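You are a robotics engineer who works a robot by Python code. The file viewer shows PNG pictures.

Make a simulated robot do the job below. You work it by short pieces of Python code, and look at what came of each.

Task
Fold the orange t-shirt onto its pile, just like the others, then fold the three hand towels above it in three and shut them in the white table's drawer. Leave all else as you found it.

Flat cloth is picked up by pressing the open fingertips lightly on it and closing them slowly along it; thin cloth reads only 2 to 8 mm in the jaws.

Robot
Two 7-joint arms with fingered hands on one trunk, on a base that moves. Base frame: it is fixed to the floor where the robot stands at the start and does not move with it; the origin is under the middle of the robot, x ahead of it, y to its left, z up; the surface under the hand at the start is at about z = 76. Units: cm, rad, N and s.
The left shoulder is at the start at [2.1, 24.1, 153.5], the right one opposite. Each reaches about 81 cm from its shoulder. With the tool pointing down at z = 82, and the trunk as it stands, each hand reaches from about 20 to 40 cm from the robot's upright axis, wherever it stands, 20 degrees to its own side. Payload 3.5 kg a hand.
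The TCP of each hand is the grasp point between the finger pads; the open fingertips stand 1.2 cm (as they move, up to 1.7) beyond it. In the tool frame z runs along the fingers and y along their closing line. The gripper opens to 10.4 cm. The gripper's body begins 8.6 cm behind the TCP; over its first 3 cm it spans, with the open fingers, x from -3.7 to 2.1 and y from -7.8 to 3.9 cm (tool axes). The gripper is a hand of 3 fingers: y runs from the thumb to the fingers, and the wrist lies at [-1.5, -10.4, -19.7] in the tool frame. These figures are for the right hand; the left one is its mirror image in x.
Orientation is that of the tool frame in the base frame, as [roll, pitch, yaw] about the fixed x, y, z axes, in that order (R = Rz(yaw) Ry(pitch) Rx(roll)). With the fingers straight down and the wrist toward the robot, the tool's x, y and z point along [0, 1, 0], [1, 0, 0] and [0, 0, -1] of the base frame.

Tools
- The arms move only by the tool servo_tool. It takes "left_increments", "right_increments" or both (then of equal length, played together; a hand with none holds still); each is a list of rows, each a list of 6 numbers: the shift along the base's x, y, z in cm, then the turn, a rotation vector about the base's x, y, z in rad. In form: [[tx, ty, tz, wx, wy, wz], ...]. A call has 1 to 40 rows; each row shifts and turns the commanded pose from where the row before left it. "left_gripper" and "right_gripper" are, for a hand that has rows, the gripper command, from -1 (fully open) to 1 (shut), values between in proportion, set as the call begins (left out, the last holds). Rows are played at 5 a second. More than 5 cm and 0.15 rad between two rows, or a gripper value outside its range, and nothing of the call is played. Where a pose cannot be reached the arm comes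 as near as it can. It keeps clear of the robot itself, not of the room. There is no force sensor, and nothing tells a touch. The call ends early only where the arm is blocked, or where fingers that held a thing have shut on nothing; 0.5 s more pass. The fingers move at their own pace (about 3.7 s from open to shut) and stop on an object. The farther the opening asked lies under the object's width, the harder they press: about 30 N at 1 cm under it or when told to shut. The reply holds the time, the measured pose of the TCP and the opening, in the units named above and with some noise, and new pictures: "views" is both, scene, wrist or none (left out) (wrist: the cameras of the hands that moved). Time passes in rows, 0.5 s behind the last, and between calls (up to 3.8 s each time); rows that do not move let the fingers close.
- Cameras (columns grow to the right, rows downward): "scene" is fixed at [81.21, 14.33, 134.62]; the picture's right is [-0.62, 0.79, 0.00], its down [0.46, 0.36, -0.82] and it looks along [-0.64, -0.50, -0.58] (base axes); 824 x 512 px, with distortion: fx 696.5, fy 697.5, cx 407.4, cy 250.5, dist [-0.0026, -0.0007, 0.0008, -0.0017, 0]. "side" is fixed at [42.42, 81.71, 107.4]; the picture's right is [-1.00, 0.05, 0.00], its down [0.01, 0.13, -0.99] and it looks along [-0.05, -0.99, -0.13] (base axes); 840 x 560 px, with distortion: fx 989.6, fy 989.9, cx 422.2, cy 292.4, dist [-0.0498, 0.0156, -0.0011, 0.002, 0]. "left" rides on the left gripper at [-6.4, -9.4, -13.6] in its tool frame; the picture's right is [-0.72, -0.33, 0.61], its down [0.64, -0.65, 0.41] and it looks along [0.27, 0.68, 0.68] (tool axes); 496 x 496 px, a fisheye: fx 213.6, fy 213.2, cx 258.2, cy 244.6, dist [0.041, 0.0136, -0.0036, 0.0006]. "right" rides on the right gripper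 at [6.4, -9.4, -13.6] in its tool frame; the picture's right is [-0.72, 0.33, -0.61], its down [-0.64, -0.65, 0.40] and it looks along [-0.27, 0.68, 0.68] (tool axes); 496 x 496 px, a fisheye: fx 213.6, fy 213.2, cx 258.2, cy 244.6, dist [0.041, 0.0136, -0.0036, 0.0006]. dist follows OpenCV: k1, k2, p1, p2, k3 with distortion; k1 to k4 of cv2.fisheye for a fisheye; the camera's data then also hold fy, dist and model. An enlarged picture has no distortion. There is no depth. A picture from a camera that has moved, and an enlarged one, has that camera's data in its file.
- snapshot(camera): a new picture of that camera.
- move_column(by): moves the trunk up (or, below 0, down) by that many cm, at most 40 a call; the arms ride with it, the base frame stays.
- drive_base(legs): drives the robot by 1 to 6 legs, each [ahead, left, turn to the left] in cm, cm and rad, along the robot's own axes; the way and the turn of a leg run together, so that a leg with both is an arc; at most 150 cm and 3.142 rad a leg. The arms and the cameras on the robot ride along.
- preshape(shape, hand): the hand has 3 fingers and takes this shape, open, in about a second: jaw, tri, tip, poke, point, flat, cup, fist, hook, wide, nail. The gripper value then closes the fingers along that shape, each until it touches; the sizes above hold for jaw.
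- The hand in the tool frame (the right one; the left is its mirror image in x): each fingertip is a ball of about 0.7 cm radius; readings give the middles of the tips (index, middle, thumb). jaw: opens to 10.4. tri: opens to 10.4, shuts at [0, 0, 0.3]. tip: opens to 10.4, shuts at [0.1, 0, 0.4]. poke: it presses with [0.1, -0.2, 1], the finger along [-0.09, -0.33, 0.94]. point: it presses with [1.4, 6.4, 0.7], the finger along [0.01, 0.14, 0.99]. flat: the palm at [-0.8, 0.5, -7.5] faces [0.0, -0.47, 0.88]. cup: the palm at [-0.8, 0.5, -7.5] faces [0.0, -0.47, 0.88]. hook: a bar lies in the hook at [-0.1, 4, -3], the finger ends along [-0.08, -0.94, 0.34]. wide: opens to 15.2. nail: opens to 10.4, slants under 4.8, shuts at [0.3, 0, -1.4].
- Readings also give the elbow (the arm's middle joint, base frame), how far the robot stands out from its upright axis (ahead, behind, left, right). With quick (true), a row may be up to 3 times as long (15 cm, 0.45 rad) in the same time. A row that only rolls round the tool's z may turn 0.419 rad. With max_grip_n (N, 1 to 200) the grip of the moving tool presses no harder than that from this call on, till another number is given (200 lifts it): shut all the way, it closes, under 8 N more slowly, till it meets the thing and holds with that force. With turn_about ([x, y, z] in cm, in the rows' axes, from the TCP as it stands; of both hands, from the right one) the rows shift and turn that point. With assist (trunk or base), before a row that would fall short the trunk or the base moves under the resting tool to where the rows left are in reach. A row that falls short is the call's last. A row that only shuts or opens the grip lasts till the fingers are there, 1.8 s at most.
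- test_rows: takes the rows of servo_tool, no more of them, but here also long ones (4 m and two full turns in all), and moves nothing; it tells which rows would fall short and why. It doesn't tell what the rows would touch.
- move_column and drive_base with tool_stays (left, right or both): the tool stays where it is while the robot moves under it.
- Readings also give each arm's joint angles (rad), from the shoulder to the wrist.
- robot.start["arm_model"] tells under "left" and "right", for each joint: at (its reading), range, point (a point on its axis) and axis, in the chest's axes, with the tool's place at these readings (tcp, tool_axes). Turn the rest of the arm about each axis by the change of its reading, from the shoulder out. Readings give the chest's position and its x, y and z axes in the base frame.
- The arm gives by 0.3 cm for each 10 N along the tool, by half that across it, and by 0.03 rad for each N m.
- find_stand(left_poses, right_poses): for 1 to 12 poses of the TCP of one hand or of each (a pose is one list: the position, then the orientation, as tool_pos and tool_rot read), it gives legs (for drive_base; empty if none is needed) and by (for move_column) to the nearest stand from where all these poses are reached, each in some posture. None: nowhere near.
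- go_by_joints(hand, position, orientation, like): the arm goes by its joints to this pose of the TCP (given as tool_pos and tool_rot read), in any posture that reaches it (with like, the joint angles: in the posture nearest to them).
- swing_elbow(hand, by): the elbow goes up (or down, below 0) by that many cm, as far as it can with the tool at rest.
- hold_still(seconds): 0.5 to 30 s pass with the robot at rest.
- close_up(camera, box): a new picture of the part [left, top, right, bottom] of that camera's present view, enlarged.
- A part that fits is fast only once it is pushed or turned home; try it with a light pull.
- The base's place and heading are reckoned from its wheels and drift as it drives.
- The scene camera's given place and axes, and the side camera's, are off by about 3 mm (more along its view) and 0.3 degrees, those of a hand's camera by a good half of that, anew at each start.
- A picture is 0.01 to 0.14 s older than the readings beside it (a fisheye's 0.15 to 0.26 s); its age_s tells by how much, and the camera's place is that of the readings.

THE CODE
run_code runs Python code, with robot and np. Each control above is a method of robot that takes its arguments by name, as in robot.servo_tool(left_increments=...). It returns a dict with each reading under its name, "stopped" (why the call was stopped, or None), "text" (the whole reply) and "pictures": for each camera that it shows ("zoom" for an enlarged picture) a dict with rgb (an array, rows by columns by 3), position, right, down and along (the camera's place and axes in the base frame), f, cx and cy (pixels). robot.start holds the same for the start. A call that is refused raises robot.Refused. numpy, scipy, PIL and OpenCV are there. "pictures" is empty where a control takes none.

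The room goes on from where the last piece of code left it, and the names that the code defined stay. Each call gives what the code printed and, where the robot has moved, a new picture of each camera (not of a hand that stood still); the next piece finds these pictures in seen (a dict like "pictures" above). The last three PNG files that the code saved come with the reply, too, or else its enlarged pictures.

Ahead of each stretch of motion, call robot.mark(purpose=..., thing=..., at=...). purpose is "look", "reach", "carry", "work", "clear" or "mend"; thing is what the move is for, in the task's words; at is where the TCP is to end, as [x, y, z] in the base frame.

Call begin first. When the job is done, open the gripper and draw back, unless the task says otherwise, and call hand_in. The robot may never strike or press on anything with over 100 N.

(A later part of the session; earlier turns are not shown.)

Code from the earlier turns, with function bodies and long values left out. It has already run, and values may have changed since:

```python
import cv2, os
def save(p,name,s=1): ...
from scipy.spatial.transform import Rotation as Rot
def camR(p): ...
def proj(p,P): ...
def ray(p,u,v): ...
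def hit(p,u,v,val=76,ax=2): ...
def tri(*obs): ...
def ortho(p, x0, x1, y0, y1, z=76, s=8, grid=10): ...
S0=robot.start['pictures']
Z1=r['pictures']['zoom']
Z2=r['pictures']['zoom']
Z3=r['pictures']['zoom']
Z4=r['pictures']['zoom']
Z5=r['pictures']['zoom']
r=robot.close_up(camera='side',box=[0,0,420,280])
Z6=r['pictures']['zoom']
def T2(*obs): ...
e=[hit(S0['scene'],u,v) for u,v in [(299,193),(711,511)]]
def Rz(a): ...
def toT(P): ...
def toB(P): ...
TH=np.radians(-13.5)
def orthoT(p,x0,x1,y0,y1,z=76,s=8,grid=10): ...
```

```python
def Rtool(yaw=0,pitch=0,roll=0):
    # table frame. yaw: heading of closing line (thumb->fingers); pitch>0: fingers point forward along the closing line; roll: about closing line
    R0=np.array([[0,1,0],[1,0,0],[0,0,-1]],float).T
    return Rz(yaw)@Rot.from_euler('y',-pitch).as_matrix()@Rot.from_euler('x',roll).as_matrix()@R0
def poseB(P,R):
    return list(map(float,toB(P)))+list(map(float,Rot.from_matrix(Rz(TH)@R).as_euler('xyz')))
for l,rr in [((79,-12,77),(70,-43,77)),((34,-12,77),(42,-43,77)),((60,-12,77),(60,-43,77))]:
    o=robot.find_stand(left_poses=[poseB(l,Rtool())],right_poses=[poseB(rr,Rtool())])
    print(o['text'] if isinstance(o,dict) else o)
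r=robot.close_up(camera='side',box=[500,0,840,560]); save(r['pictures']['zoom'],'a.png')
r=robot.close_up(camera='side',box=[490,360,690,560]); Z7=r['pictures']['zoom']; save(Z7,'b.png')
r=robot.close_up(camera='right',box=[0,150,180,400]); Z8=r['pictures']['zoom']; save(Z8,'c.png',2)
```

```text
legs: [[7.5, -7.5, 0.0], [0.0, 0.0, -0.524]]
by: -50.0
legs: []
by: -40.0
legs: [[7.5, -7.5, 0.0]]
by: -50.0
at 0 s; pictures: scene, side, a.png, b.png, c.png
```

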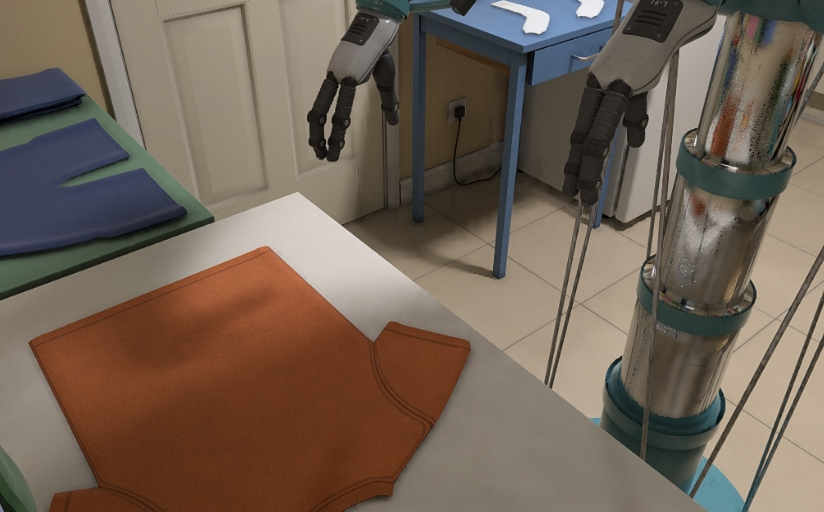

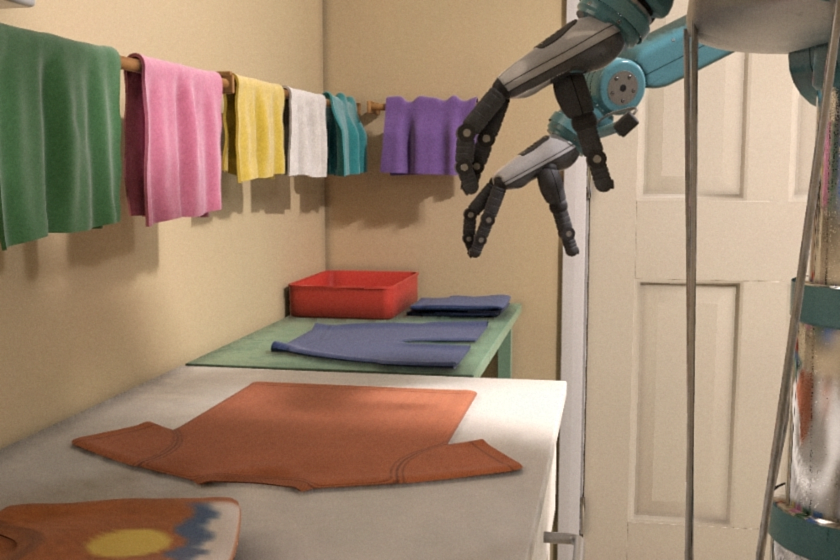

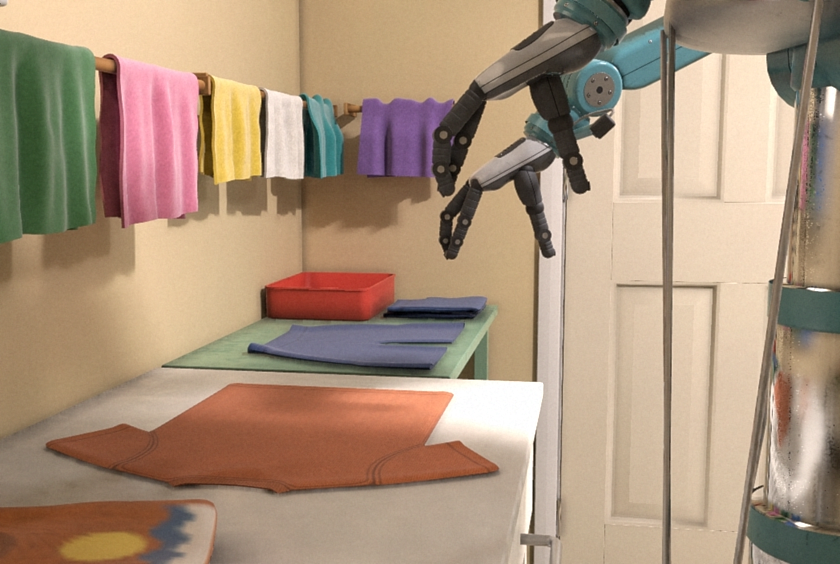

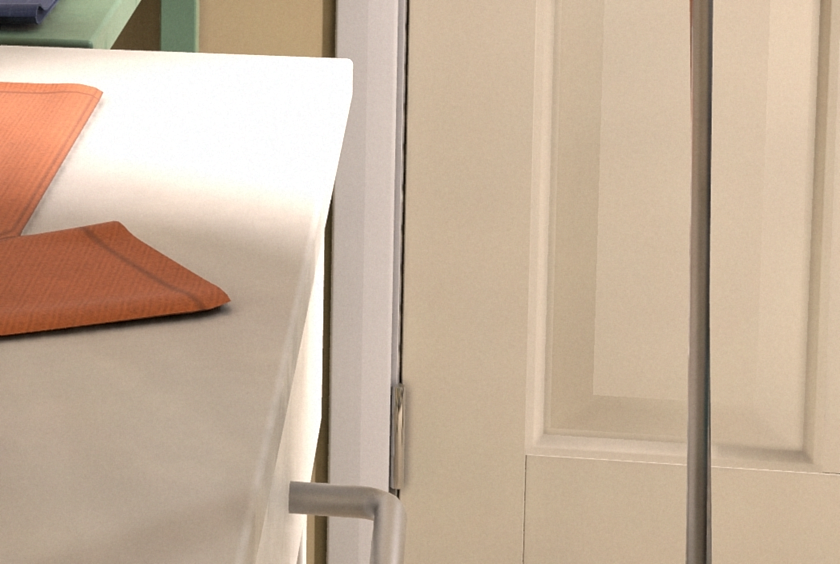

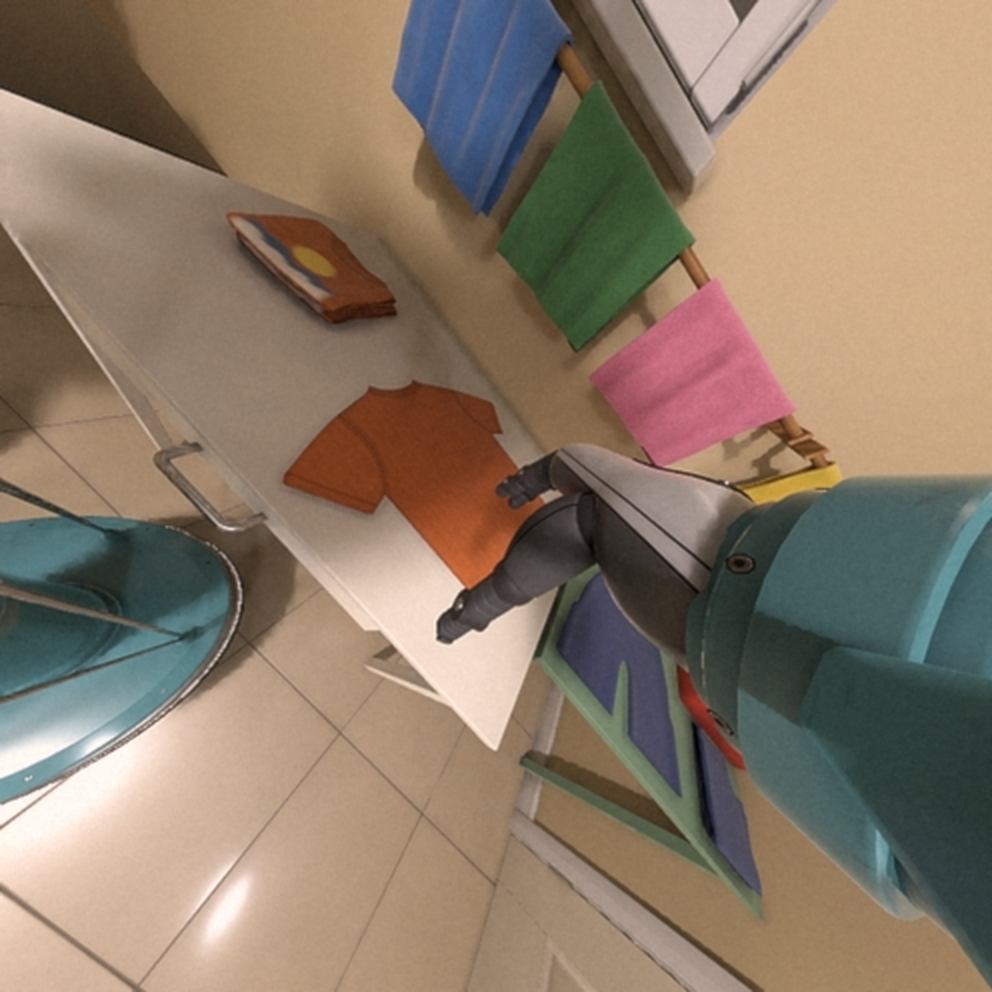

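```python
for n,obs in dict(anchFL=[(Z4,650,672,2),(Z8,118,531,2)],anchFR=[(Z4,770,670,2),(Z8,188,636,2)],
   hL=[(Z3,285,212,2),(Z8,200,446,2),(Z7,290,497,1)],hR=[(Z3,436,170,2),(Z8,264,517,2)],hLo=[(Z3,306,254,2),(Z8,160,458,2),(Z7,392,503,1)],hRo=[(Z3,464,219,2),(Z8,224,527,2)]).items():
    X,er=T2(*obs); print(n,X,toT(X),er)
# rod in side view
for v in (30,300,555):
    u={30:691,300:691,555:691}[v]
    for y in (-12,0,12): print(v,y,hit(S0['side'],u,v,y,1),end=' | ')
    print()
for u,v in [(549,385),(578,215),(645,450),(672,60),(692,490),(822,265)]:
    print(u,v,[hit(S0['scene'],u,v,x,0) for x in (14,)])
print(hit(Z4,875/2,858/2,20), hit(Z4,650/2,672/2,20),hit(Z4,770/2,670/2,20))
AM=robot.start['arm_model']
def fk(h,q):
    m=AM[h];R=np.eye(3);t=np.zeros(3);pts=[]
    for i in range(7):
        a=np.array(m['axis'][i]);a=a/np.linalg.norm(a);p=np.array(m['point'][i])
        pts.append(R@p+t)
        Ri=Rot.from_rotvec(a*(q[i]-m['at'][i])).as_matrix()
        t=R@(p-Ri@p)+t;R=R@Ri
    return R@np.array(m['tcp'])+t, R@np.array(m['tool_axes']).T, np.array(pts)
for h in ('left','right'):
    print(fk(h,[0,0,0,0,0,0,0]))
```

```text
anchFL [16.75  6.18 31.97] [14.84  9.92 31.97] [0.2, 0.2]
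anchFR [  7.99 -16.62  29.67] [ 11.65 -14.3   29.67] [0.23, 0.23]
hL [26.33 -7.34 72.31] [27.32 -0.99 72.31] [0.87, 0.85, 0.41]
hR [ 24.41 -17.88  68.02] [ 27.91 -11.69  68.02] [0.13, 0.13]
hLo [23.04 -6.69 72.23] [23.97 -1.13 72.23] [0.98, 0.96, 0.48]
hRo [ 20.85 -16.51  69.28] [ 24.13 -11.19  69.28] [0.09, 0.09]
30 -12 [ 12.01 -12.   120.24] | 30 0 [ 15.9    0.   118.59] | 30 12 [ 19.8   12.   116.95] | 
300 -12 [ 11.17 -12.    94.56] | 300 0 [15.17  0.   96.2 ] | 300 12 [19.17 12.   97.85] | 
555 -12 [ 10.17 -12.    68.52] | 555 0 [14.3  0.  73.5] | 555 12 [18.43 12.   78.48] | 
549 385 [array([ 14.  , -12.74,  61.74])]
578 215 [array([ 14.  , -12.67,  90.34])]
645 450 [array([14.  ,  2.11, 58.97])]
672 60 [array([ 14.  ,  -5.84, 110.73])]
692 490 [array([14.  ,  9.11, 56.31])]
822 265 [array([14.  , 12.66, 94.59])]
[-19.26  -7.32  20.  ] [16.14  8.54 20.  ] [  7.02 -17.24  20.  ]
(array([ -1.53,  22.53, -80.04]), array([[-0. ,  0.8, -0.6],
       [ 1. ,  0. , -0. ],
       [-0. , -0.6, -0.8]]), array([[  2.  ,  17.35,   0.  ],
       [  2.  ,  24.05,   0.  ],
       [  2.  ,  24.05,  -9.04],
       [  4.87,  24.05, -30.16],
       [  2.  ,  24.05, -39.07],
       [  2.  ,  24.05, -58.  ],
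       [  1.99,  24.05, -63.5 ]]))
(array([ -1.52, -22.54, -80.04]), array([[-0. ,  0.8, -0.6],
       [ 1. ,  0. , -0. ],
       [-0. , -0.6, -0.8]]), array([[  2.  , -17.35,   0.  ],
       [  2.  , -24.05,   0.  ],
       [  2.  , -24.05,  -9.05],
       [  4.87, -24.05, -30.17],
       [  2.  , -24.05, -39.08],
       [  2.01, -24.05, -58.01],
       [  2.01, -24.06, -63.51]]))
at 0 s; pictures: none, as the robot has not moved
```

```python
from scipy.spatial.transform import Slerp
from scipy.interpolate import PchipInterpolator
LAST=dict(robot.start)
def upd(r):
    global LAST
    LAST={**LAST,**{k:v for k,v in r.items()}}
    if r.get('stopped'): print('STOPPED:',r['stopped'])
    return r
def cur(h):
    return toT(LAST[h+'_tool_pos']), Rz(-TH)@Rot.from_euler('xyz',LAST[h+'_tool_rot']).as_matrix()
def base():
    x,y,a=LAST['robot x, y, heading']; p=toT([x,y,0]); return np.array([p[0],p[1],a-TH])
def tips(h):
    p,R=cur(h); return p+np.array(LAST[h+'_fingertips'])@R.T
def status():
    for h in ('left','right'):
        p,R=cur(h); print(h,p,'z',R[:,2],'y',R[:,1],'open',LAST[h+'_opening'],'elbow',toT(LAST[h+'_elbow']),'q',np.array(LAST[h+'_joint angles']),'\n   tips',tips(h).round(2).tolist())
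    print('base',base(),'chest',toT(LAST['chest position']),np.array(LAST['chest axes'])[0],'t',LAST['time'])
def G(o): return float(np.clip(1-2*o/10.4,-1,1))
CMD={}
def sync(h=None):
    for k in ([h] if h else ['left','right']): CMD[k]=cur(k)
def interp(start,wps,ns,smooth=True):
    # wps: list of (pos,R or None); ns: rows per segment
    P=[np.array(start[0],float)];Rs=[start[1]]
    for p,R in wps:
        P.append(P[-1] if p is None else np.array(p,float)); Rs.append(Rs[-1] if R is None else R)
    t=np.concatenate([[0],np.cumsum(ns)]); tt=np.arange(1,t[-1]+1)
    P=np.array(P)
    pp=PchipInterpolator(t,P)(tt) if smooth and len(t)>2 else np.stack([np.interp(tt,t,P[:,i]) for i in range(3)],1)
    rr=Slerp(t,Rot.from_matrix(np.array(Rs)))(tt).as_matrix()
    return list(zip(pp,rr))
def rows(start,poses):
    out=[];p0,R0=start
    for p,R in poses:
        out.append([float(x) for x in list(toB(p-p0))+list(toB(Rot.from_matrix(R@R0.T).as_rotvec()))]); p0,R0=p,R
    return out
def play(L=None,R=None,gl=None,gr=None,test=False,**kw):
    a={}
    if L is not None: a['left_increments']=rows(CMD['left'],L)
    if R is not None: a['right_increments']=rows(CMD['right'],R)
    if test:
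        o=robot.test_rows(**a); print(o['text']); return o
    if gl is not None: a['left_gripper']=gl
    if gr is not None: a['right_gripper']=gr
    r=upd(robot.servo_tool(**a,**kw))
    if r.get('stopped'): print(r['text']); sync()
    else:
        if L is not None: CMD['left']=L[-1]
        if R is not None: CMD['right']=R[-1]
    return r
def go(L=None,R=None,ns=None,smooth=True,**kw):
    return play(None if L is None else interp(CMD['left'],L,ns,smooth),None if R is None else interp(CMD['right'],R,ns,smooth),**kw)
def legs_to(*pts):
    b=base().copy();out=[]
    for u,v,a in pts:
        d=Rz(-b[2])[:2,:2]@(np.array([u,v])-b[:2]); th=a-b[2]
        d=Rz(-th/2)[:2,:2]@d/(np.sinc(th/2/np.pi))
        out.append([float(d[0]),float(d[1]),float(th)]); b=np.array([u,v,a])
    return out
def mark(purpose,thing,at): robot.mark(purpose=purpose,thing=thing,at=[float(x) for x in toB(at)])
rad=np.radians
print('blue table leg',toT(hit(S0['scene'],499,277,0)),toT(hit(S0['scene'],418,220,0)),'fridge',toT(hit(S0['scene'],625,225,0)),'door',toT(hit(S0['scene'],345,222,0)))
print('stool feet',toT(hit(Z3,175/2,450/2,0)),toT(hit(Z3,42/2,500/2,0)),'seat',[toT(hit(Z3,135/2,880/2,z)) for z in (45,65)],[toT(hit(Z3,40/2,570/2,z)) for z in (45,65)])
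print('table legs',toT(hit(Z3,745/2,148/2,0)),toT(hit(Z3,160/2,285/2,0)))
print(legs_to((-2,-28,0)))
save(orthoT(S0['left'],-60,60,-70,80,z=0,s=7),'a.png')
save(orthoT(S0['left'],-60,60,-70,80,z=46,s=7),'b.png')
```

```text
blue table leg [-55.84 -86.13   0.  ] [ -56.66 -127.81    0.  ] fridge [-111.83  -80.      0.  ] door [ -35.59 -142.85    0.  ]
stool feet [ 1.9 49.3  0. ] [-4.76 84.97  0.  ] seat [array([-22.61,  45.07,  45.  ]), array([-11.09,  31.3 ,  65.  ])] [array([-1.93, 52.53, 45.  ]), array([ 4.07, 36.77, 65.  ])]
table legs [ 29.67 -52.89   0.  ] [30.25 42.1   0.  ]
[[-5.32850296465949, -27.675955372050037, -0.23661944901923448]]
at 0 s; pictures: a.png, b.png
```

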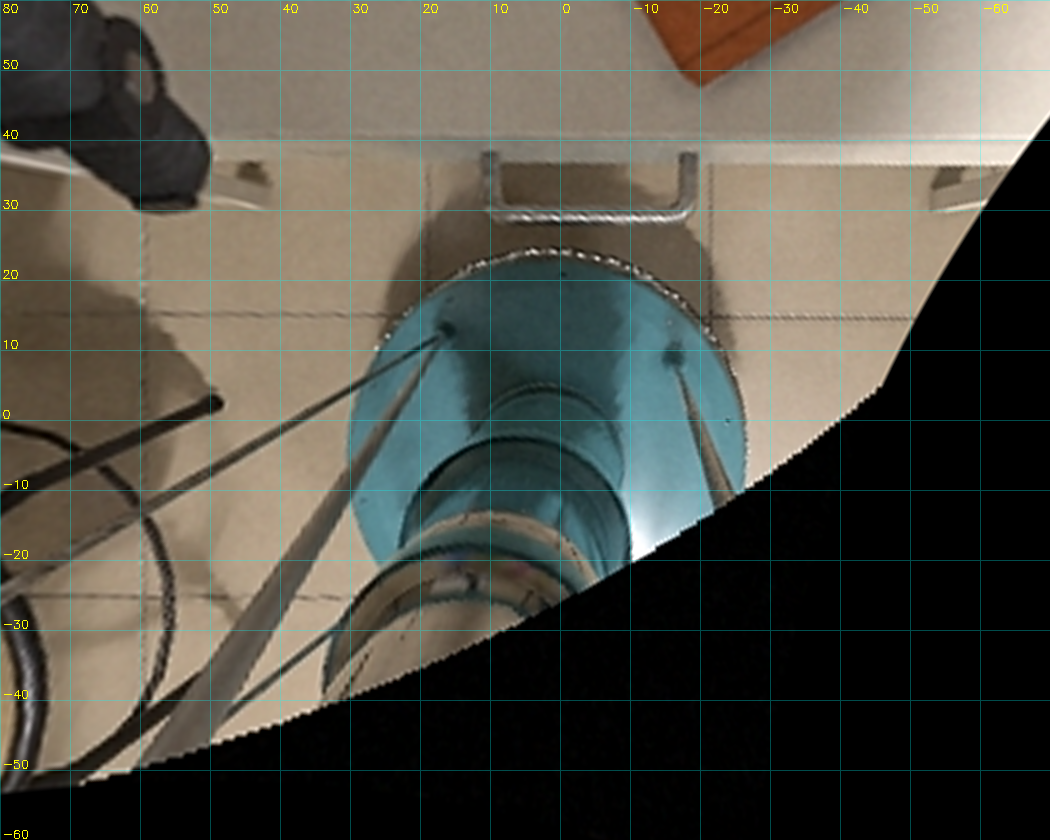

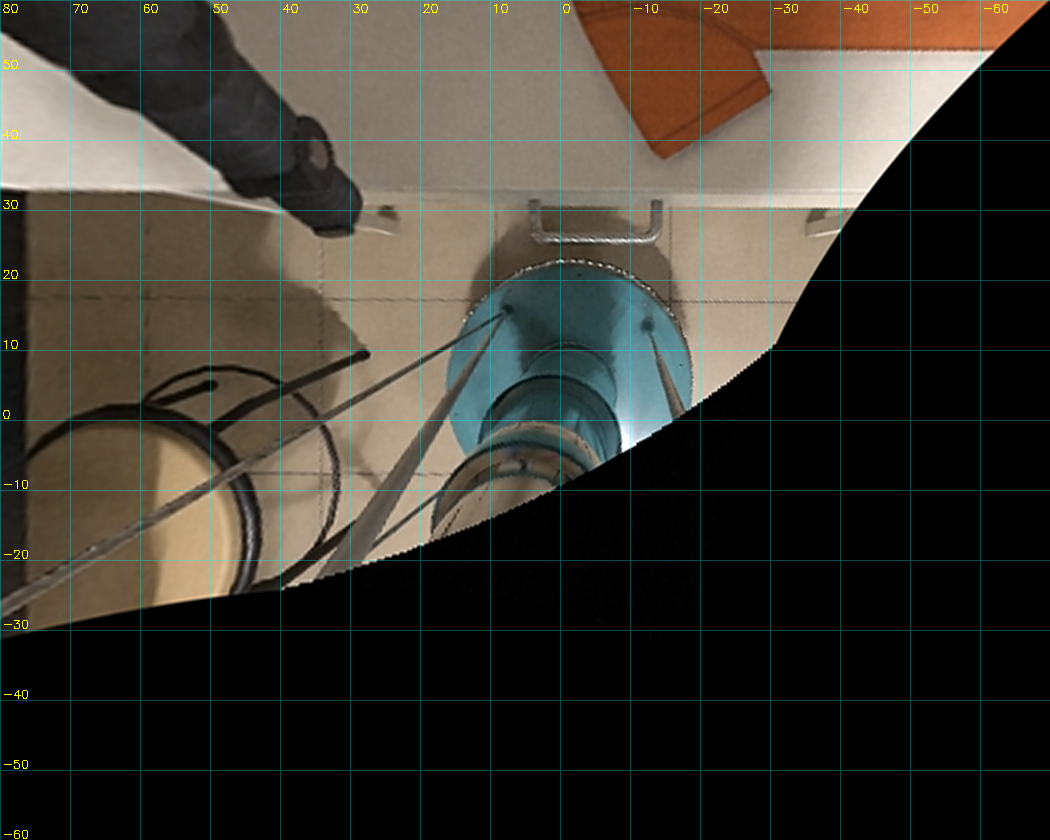

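```python
mark('reach','orange t-shirt',(34.3,-15.7,77))
r=upd(robot.drive_base(legs=legs_to((-2,-28,0))))
print(r['text']); sync(); status()
```

```text
time: 3.3
left_tool_pos: [17.71, -37.59, 106.36]
left_tool_rot: [-3.142, 0.0, 1.333]
left_opening: 10.37
left_shape: jaw
left_fingertips: [[-0.58, 5.76, 0.27], [1.11, 5.91, 0.38], [0.01, -5.96, 0.2]]
left_joint angles: [0.25, 0.08, -1.299, 1.749, -0.363, -1.562, 1.285]
left_elbow: [7.2, -5.7, 124.3]
right_tool_pos: [6.4, -68.09, 97.7]
right_tool_rot: [-3.142, 0.0, 1.333]
right_opening: 10.37
right_shape: jaw
right_fingertips: [[0.61, 5.71, 0.32], [-1.13, 5.89, 0.39], [0.0, -5.88, 0.18]]
right_joint angles: [-0.628, 0.616, -0.031, 1.803, 0.295, -0.49, 0.34]
right_elbow: [-27.9, -64.1, 131.8]
trunk travel left (down, up): [-62.9, 12.5]
robot x, y, heading: [-8.34, -26.19, -0.236]
stands out: [36.0, 24.0, 30.0, 48.0]
chest position: [-8.27, -26.41, 153.46]
chest axes: [[0.972, -0.2349, -0.0033], [0.2349, 0.972, 0.0008], [0.003, -0.0015, 1.0]]
left [ 26.   -32.42 106.36] z [ 0. -0. -1.] y [ 1. -0.  0.] open 10.37 elbow [  8.33  -3.86 124.3 ] q [ 0.25  0.08 -1.3   1.75 -0.36 -1.56  1.28] 
   tips [[31.75, -33.01, 106.09], [31.91, -31.32, 105.98], [20.04, -32.39, 106.16]]
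right [ 22.12 -64.71  97.7 ] z [ 0. -0. -1.] y [ 1. -0.  0.] open 10.37 elbow [-12.17 -68.84 131.8 ] q [-0.63  0.62 -0.03  1.8   0.29 -0.49  0.34] 
   tips [[27.83, -64.12, 97.38], [28.01, -65.86, 97.31], [16.24, -64.7, 97.52]]
base [ -2.   -27.41  -0.  ] chest [ -1.88 -27.61 153.46] [ 0.97 -0.23 -0.  ] t 3.3
at 3 s; pictures: scene, right, left, side
```

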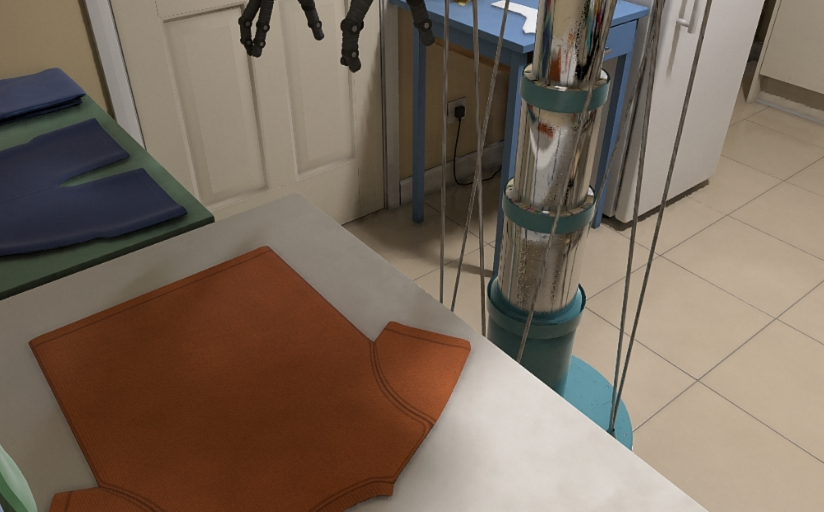

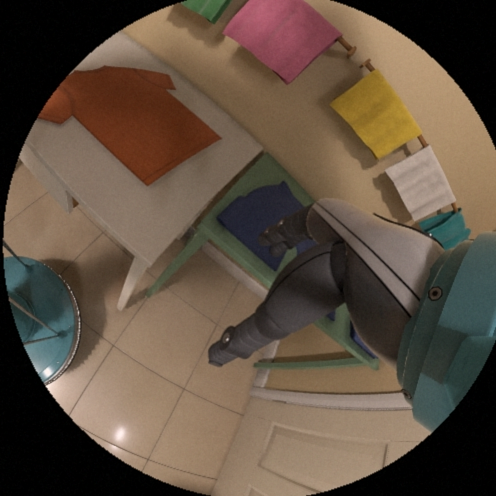

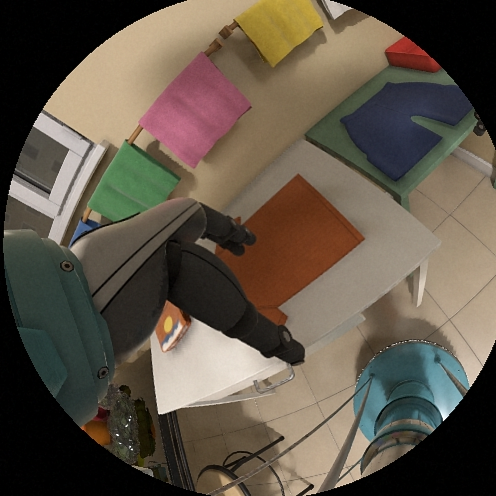

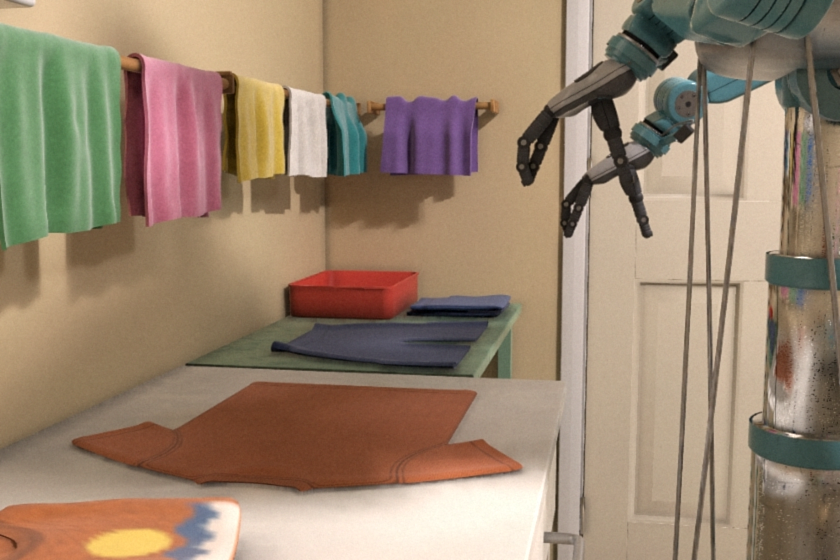

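```python
RL=Rtool(rad(-60)); RR=Rtool(rad(80))
Lw=[((34.4,-15.7,93),RL)]; Rw=[((41.2,-42.5,93),RR)]
o=go(Lw,Rw,[12],test=True)
```

```text
every row is in reach
left fingertips at the last pose, as now bent (base frame): [[30.9, -29.0, 92.7], [32.6, -28.6, 92.6], [28.2, -17.6, 92.8]]
right fingertips at the last pose, as now bent (base frame): [[31.9, -45.3, 92.8], [33.5, -45.9, 92.7], [27.8, -56.3, 92.8]]
at 3 s; pictures: scene, side
```

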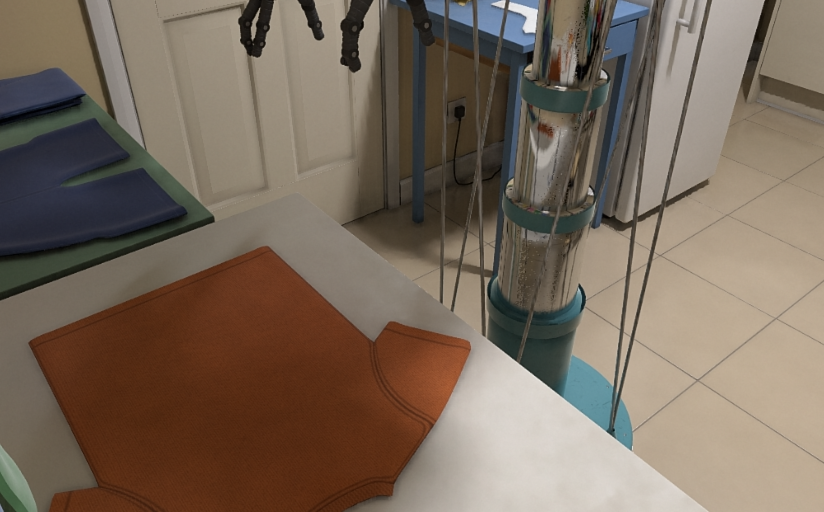

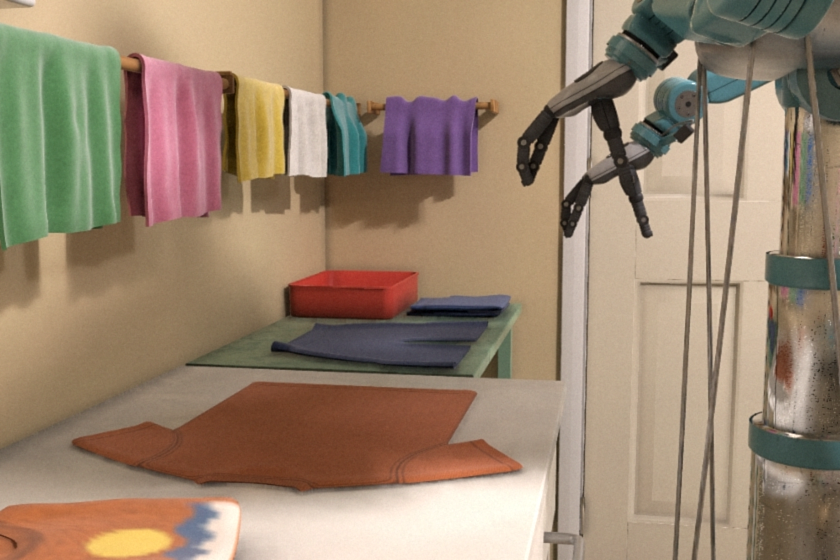

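```python
r=go(Lw,Rw,[12],gl=G(4.5),gr=G(4.5)); status()
r=upd(robot.move_column(by=-9)); sync(); status()
```

```text
left [ 34.48 -15.61  93.02] z [-0. -0. -1.] y [ 0.5  -0.87 -0.  ] open 4.52 elbow [ 20.55   8.64 134.5 ] q [ 0.87  0.5  -1.98  1.22  0.63 -0.09  0.46] 
   tips [[35.39, -18.43, 92.55], [36.8, -17.57, 92.56], [32.92, -12.92, 92.72]]
right [ 41.28 -42.34  93.08] z [-0. -0. -1.] y [ 0.17  0.99 -0.  ] open 4.5 elbow [ 19.83 -56.02 130.9 ] q [ 0.67  0.23 -1.04  0.5   1.73 -0.83 -1.7 ] 
   tips [[41.12, -39.32, 92.68], [42.88, -39.54, 92.67], [40.74, -45.27, 92.76]]
base [ -2.   -27.44  -0.  ] chest [ -1.83 -27.48 153.45] [ 0.97 -0.23 -0.  ] t 6.6
left [ 34.5  -15.62  84.11] z [-0.  0. -1.] y [ 0.5  -0.87 -0.  ] open 4.52 elbow [ 20.34   9.1  125.2 ] q [ 0.85  0.52 -1.93  1.24  0.7  -0.11  0.35] 
   tips [[35.42, -18.44, 83.64], [36.83, -17.57, 83.65], [32.94, -12.93, 83.81]]
right [ 41.16 -42.46  84.08] z [-0. -0. -1.] y [ 0.17  0.99 -0.  ] open 4.5 elbow [ 18.19 -54.77 120.1 ] q [ 0.56  0.15 -0.48  0.56  1.18 -0.98 -1.68] 
   tips [[41.01, -39.44, 83.68], [42.77, -39.66, 83.67], [40.62, -45.38, 83.76]]
base [ -2.   -27.44  -0.  ] chest [ -1.49 -27.52 144.47] [ 0.97 -0.23 -0.01] t 8.3
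at 8 s; pictures: scene, right, left, side
```

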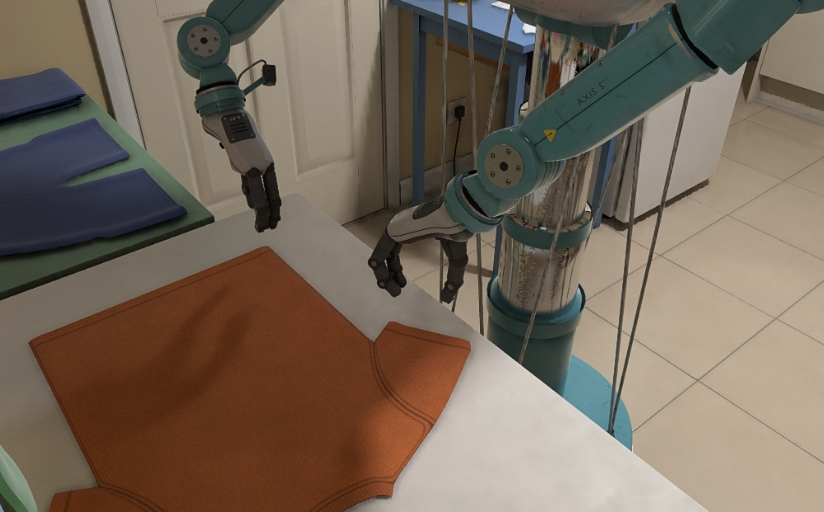

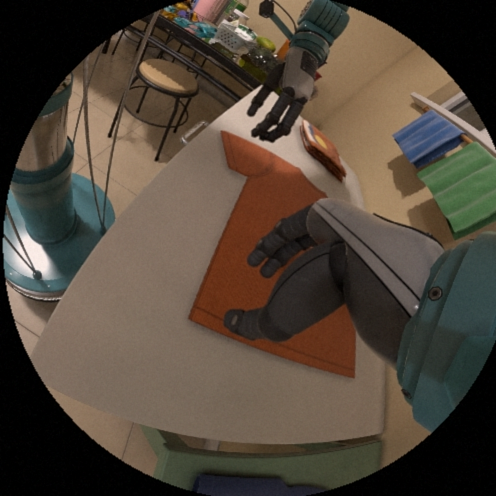

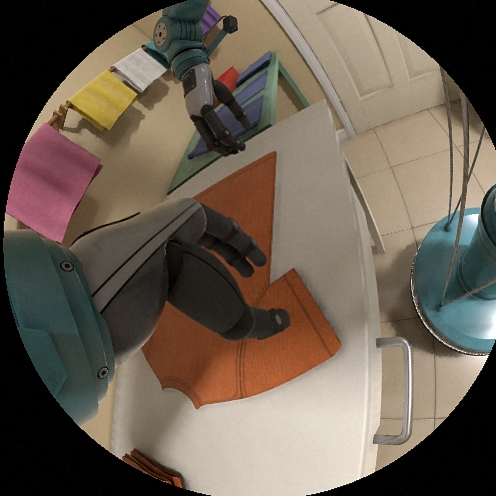

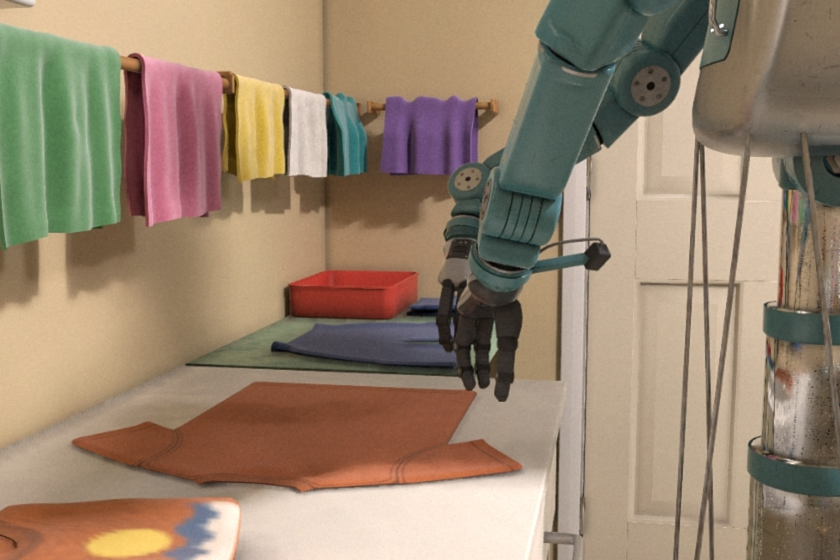

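```python
r=upd(robot.move_column(by=-24,tool_stays='both')); sync(); status(); print(LAST['chest axes'],LAST['stands out'])
def snap(c): return robot.snapshot(camera=c)['pictures'][c]
pl=snap('left');pr=snap('right')
def overlay(im,pts,x1,y1,s,col=(0,255,0)):
    for P in pts: cv2.circle(im,(int((y1-P[1])*s),int((x1-P[0])*s)),int(.7*s),col,1)
    return im
a=overlay(orthoT(pl,22,62,-55,5,z=75.9,s=14,grid=5),list(tips('left'))+list(tips('right')),62,5,14)
b=overlay(orthoT(pr,22,62,-55,5,z=75.9,s=14,grid=5),list(tips('left'))+list(tips('right')),62,5,14)
save(a,'a.png');save(b,'b.png')
```

```text
left [ 34.44 -15.63  84.12] z [-0.  0. -1.] y [ 0.5  -0.87 -0.  ] open 4.52 elbow [ 22.11  19.71 111.6 ] q [ 1.26  0.97 -1.71  2.23  0.78 -0.74  0.44] 
   tips [[35.35, -18.45, 83.65], [36.76, -17.59, 83.66], [32.89, -12.94, 83.82]]
right [ 41.24 -42.47  84.09] z [ 0. -0. -1.] y [ 0.17  0.99 -0.  ] open 4.5 elbow [ 16.88 -64.75  95.8 ] q [ 0.5   0.49 -0.41  1.83  1.11 -1.51 -0.81] 
   tips [[41.1, -39.44, 83.68], [42.85, -39.66, 83.68], [40.7, -45.39, 83.77]]
base [ -2.   -27.44  -0.  ] chest [  2.65 -27.53 120.47] [ 0.96 -0.23 -0.13] t 12.2
[[0.9639, -0.233, -0.1285], [0.235, 0.972, 0.0], [0.1249, -0.0302, 0.9917]] [48.0, 24.0, 54.0, 44.0]
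at 12 s; pictures: scene, side, a.png, b.png
```

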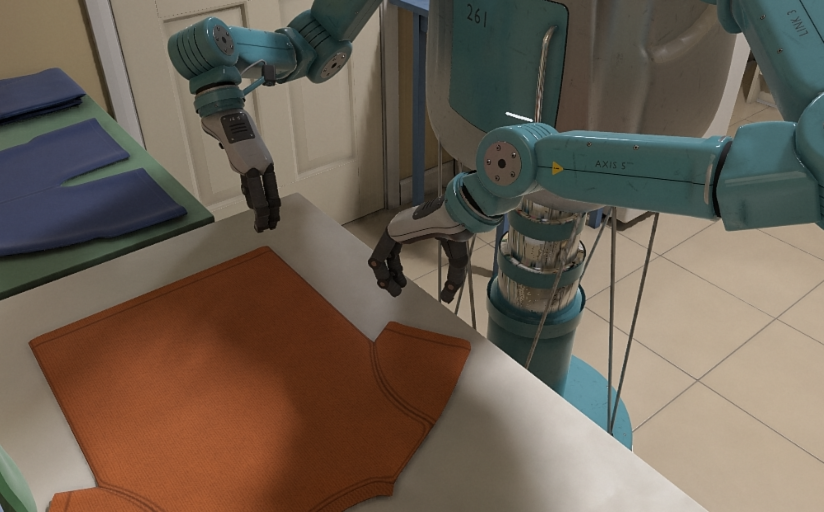

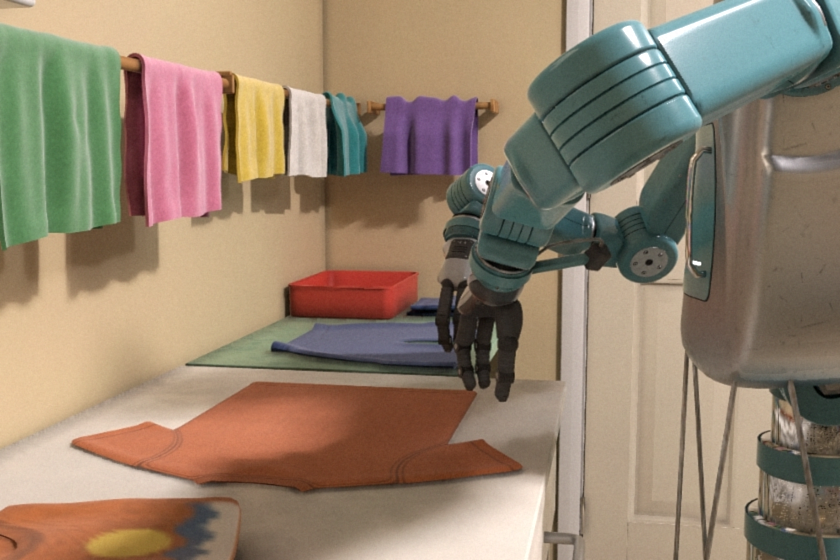

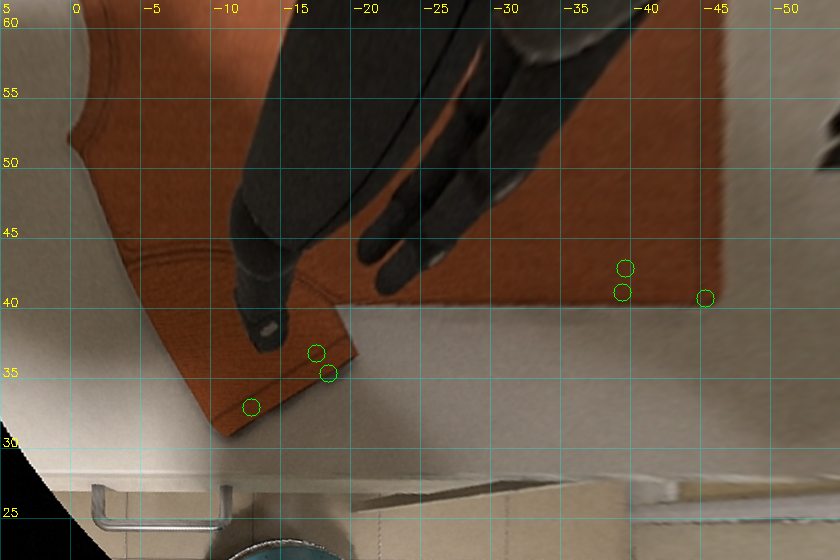

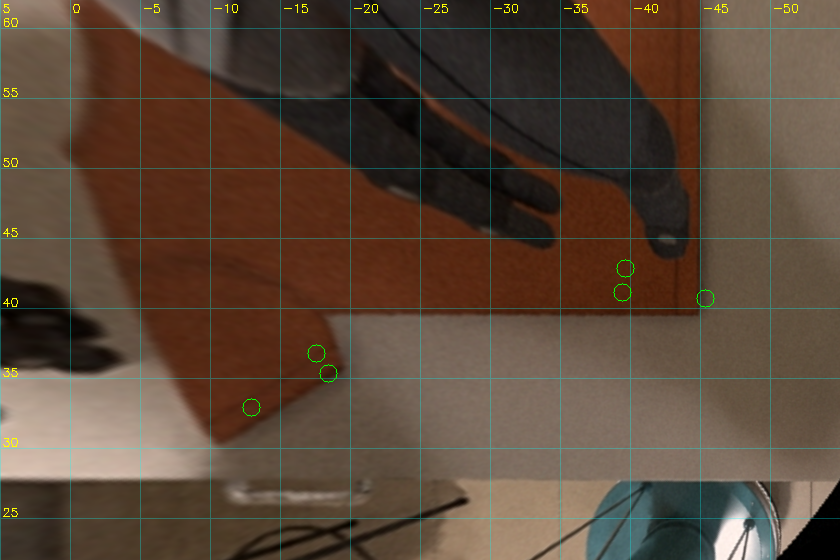

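```python
def otri(pa,A,pb,B,z=75.9):
    # A,B: table-plane coordinates read off two rectified pictures
    ua=proj(pa,toB([A[0],A[1],z]));ub=proj(pb,toB([B[0],B[1],z]))
    X,e=tri((pa,*ua),(pb,*ub)); return toT(X),e
def mask_orange(im):
    f=im.astype(float); return (f[...,0]-f[...,2])/(f.sum(-1)+1)
def zoomat(c,P,half=42):
    p=snap(c); u,v=proj(p,toB(P)); H,W=p['rgb'].shape[:2]
    u=np.clip(u,half,W-half); v=np.clip(v,half,H-half)
    return robot.close_up(camera=c,box=[int(u-half),int(v-half),int(u+half),int(v+half)])['pictures']['zoom']
tiles=[]
for P in [(40,-45.5,75.9),(30.6,-11,75.9),(36,-20,75.9)]:
    row=[]
    for c in ('left','right','scene','side'):
        z=zoomat(c,P,60)
        row.append(orthoT(z,round(P[0])-4,round(P[0])+4,round(P[1])-4,round(P[1])+4,z=75.9,s=36,grid=1))
    tiles.append(np.hstack(row))
save(np.vstack(tiles),'a.png')
```

```text
at 12 s; pictures: a.png
```

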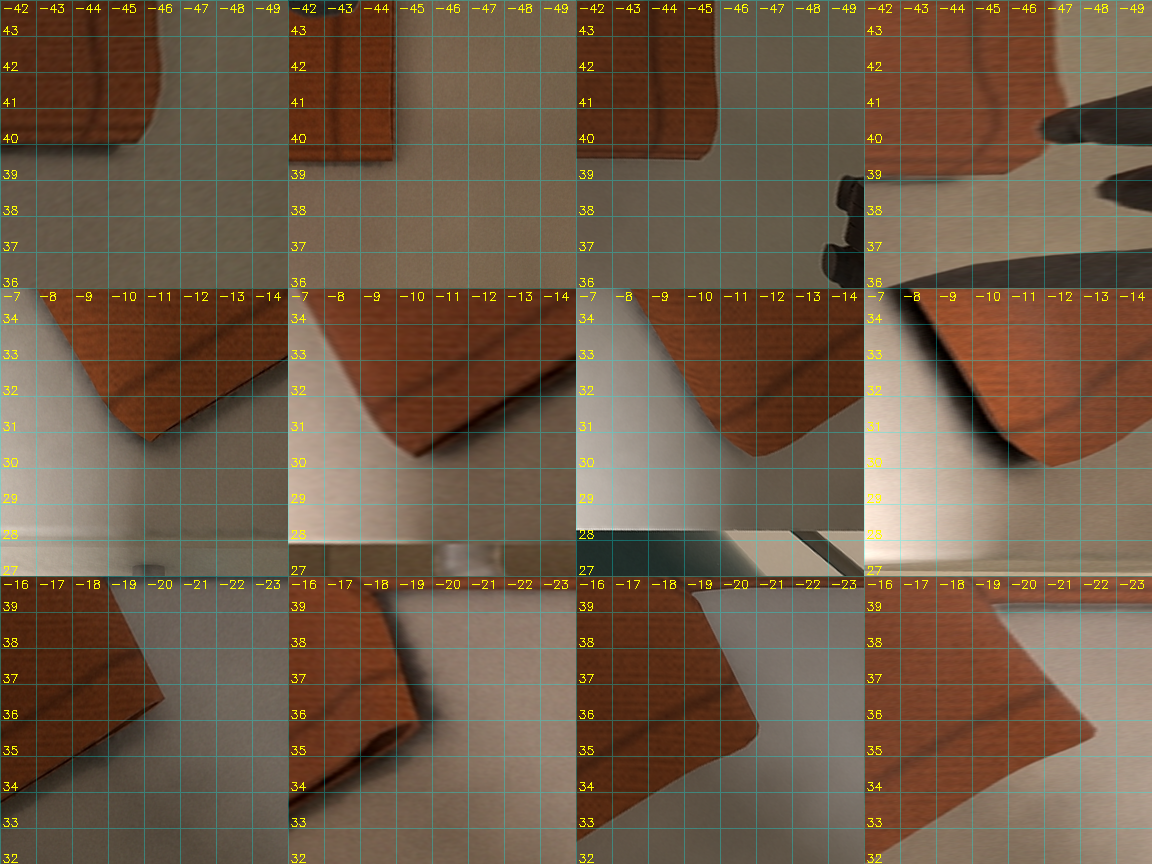

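```python
RL=Rtool(rad(-58)); RR=Rtool(rad(85))
o=go([((34.7,-14.65,77.2),RL),((35.7,-16.3,77.2),RL),((47,-16.3,88),RL),((58.5,-16.3,78),Rtool(rad(-90),0,rad(-15)))],[((41.3,-41.3,77.2),RR),((41.4,-39.3,77.2),RR),((47,-39.3,82),RR),((53,-39.3,78),Rtool(rad(90),0,rad(15)))],[4,2,6,6],test=True)
print(Rtool(rad(-90),0,rad(-15))[:,2],Rtool(rad(90),0,rad(15))[:,2])
r=go([((34.7,-14.65,79),RL),((34.7,-14.65,77.2),RL)],[((41.3,-41.3,79),RR),((41.3,-41.3,77.2),RR)],[3,3]); status()
```

```text
left hand would fall short: row 17, 18 (row 17: the arm is stretched; short by 1.5 cm and 0.052 rad; the last pose is in reach with the trunk moved by -20.0 cm; with assist the robot looks for a place from which the rows are in reach)
right hand would fall short: row 18 (row 18: the arm is stretched; short by 1.1 cm and 0.035 rad; the last pose is in reach with the trunk moved by -10.0 cm; with assist the robot looks for a place from which the rows are in reach)
left fingertips at the last pose, as now bent (base frame): [[51.8, -32.2, 77.7], [53.4, -32.5, 77.3], [53.7, -26.5, 77.6]]
right fingertips at the last pose, as now bent (base frame): [[42.4, -47.5, 77.8], [44.0, -47.8, 77.3], [41.6, -53.4, 77.7]]
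[-0.26 -0.   -0.97] [-0.26  0.   -0.97]
left [ 34.71 -14.74  77.35] z [-0. -0. -1.] y [ 0.53 -0.85  0.  ] open 4.52 elbow [ 21.18  18.87 108.2 ] q [ 1.09  0.93 -1.72  2.06  0.62 -0.61  0.46] 
   tips [[35.73, -17.53, 76.89], [37.1, -16.62, 76.89], [33.06, -12.11, 77.05]]
right [ 41.31 -41.27  77.34] z [-0. -0. -1.] y [ 0.09  1.   -0.  ] open 4.5 elbow [ 16.48 -63.1   94.9 ] q [ 0.48  0.43 -0.49  1.63  1.09 -1.39 -1.02] 
   tips [[40.9, -38.26, 76.94], [42.66, -38.55, 76.92], [41.01, -44.22, 77.02]]
base [ -2.   -27.44  -0.  ] chest [  2.58 -27.53 120.51] [ 0.96 -0.23 -0.13] t 13.6
at 14 s; pictures: scene, right, left, side
```

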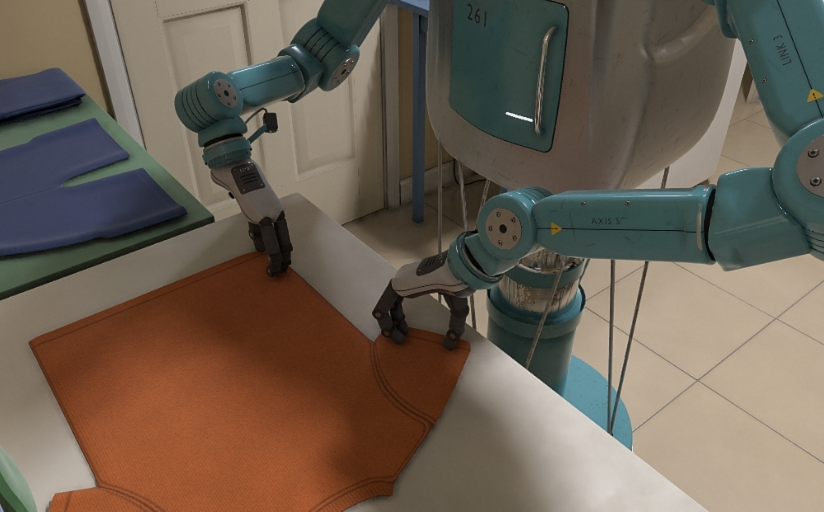

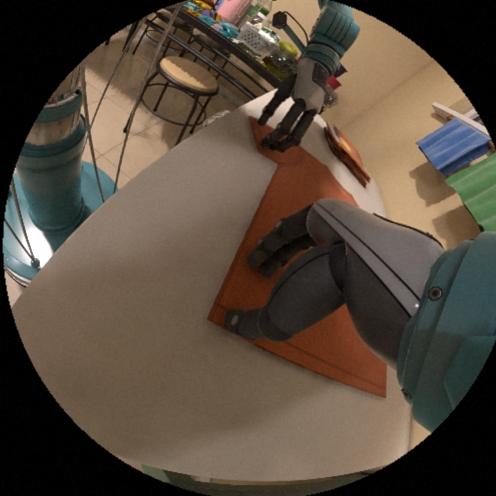

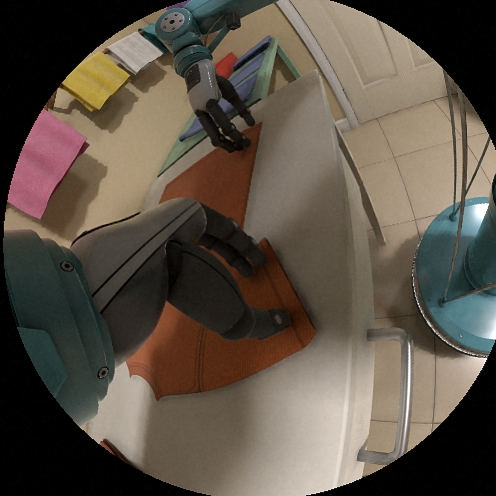

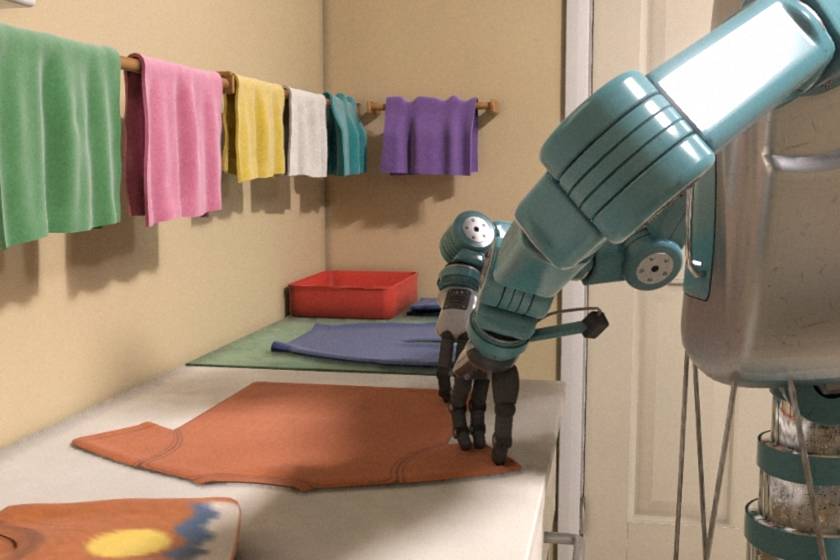

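```python
r=upd(robot.close_up(camera='side',box=[420,400,560,494])); save(r['pictures']['zoom'],'a.png'); 
print(r['text']); status()
save(zoomat('left',cur('left')[0],55),'b.png',1.5); save(zoomat('right',cur('right')[0],55),'c.png',1.5)
```

```text
5.97 times; it has an f, cx and cy of its own
left [ 34.71 -14.74  77.35] z [-0. -0. -1.] y [ 0.53 -0.85  0.  ] open 4.52 elbow [ 21.18  18.87 108.2 ] q [ 1.09  0.93 -1.72  2.06  0.62 -0.61  0.46] 
   tips [[35.73, -17.53, 76.89], [37.1, -16.62, 76.89], [33.06, -12.11, 77.05]]
right [ 41.31 -41.27  77.34] z [-0. -0. -1.] y [ 0.09  1.   -0.  ] open 4.5 elbow [ 16.48 -63.1   94.9 ] q [ 0.48  0.43 -0.49  1.63  1.09 -1.39 -1.02] 
   tips [[40.9, -38.26, 76.94], [42.66, -38.55, 76.92], [41.01, -44.22, 77.02]]
base [ -2.   -27.44  -0.  ] chest [  2.58 -27.53 120.51] [ 0.96 -0.23 -0.13] t 13.6
at 14 s; pictures: a.png, b.png, c.png
```

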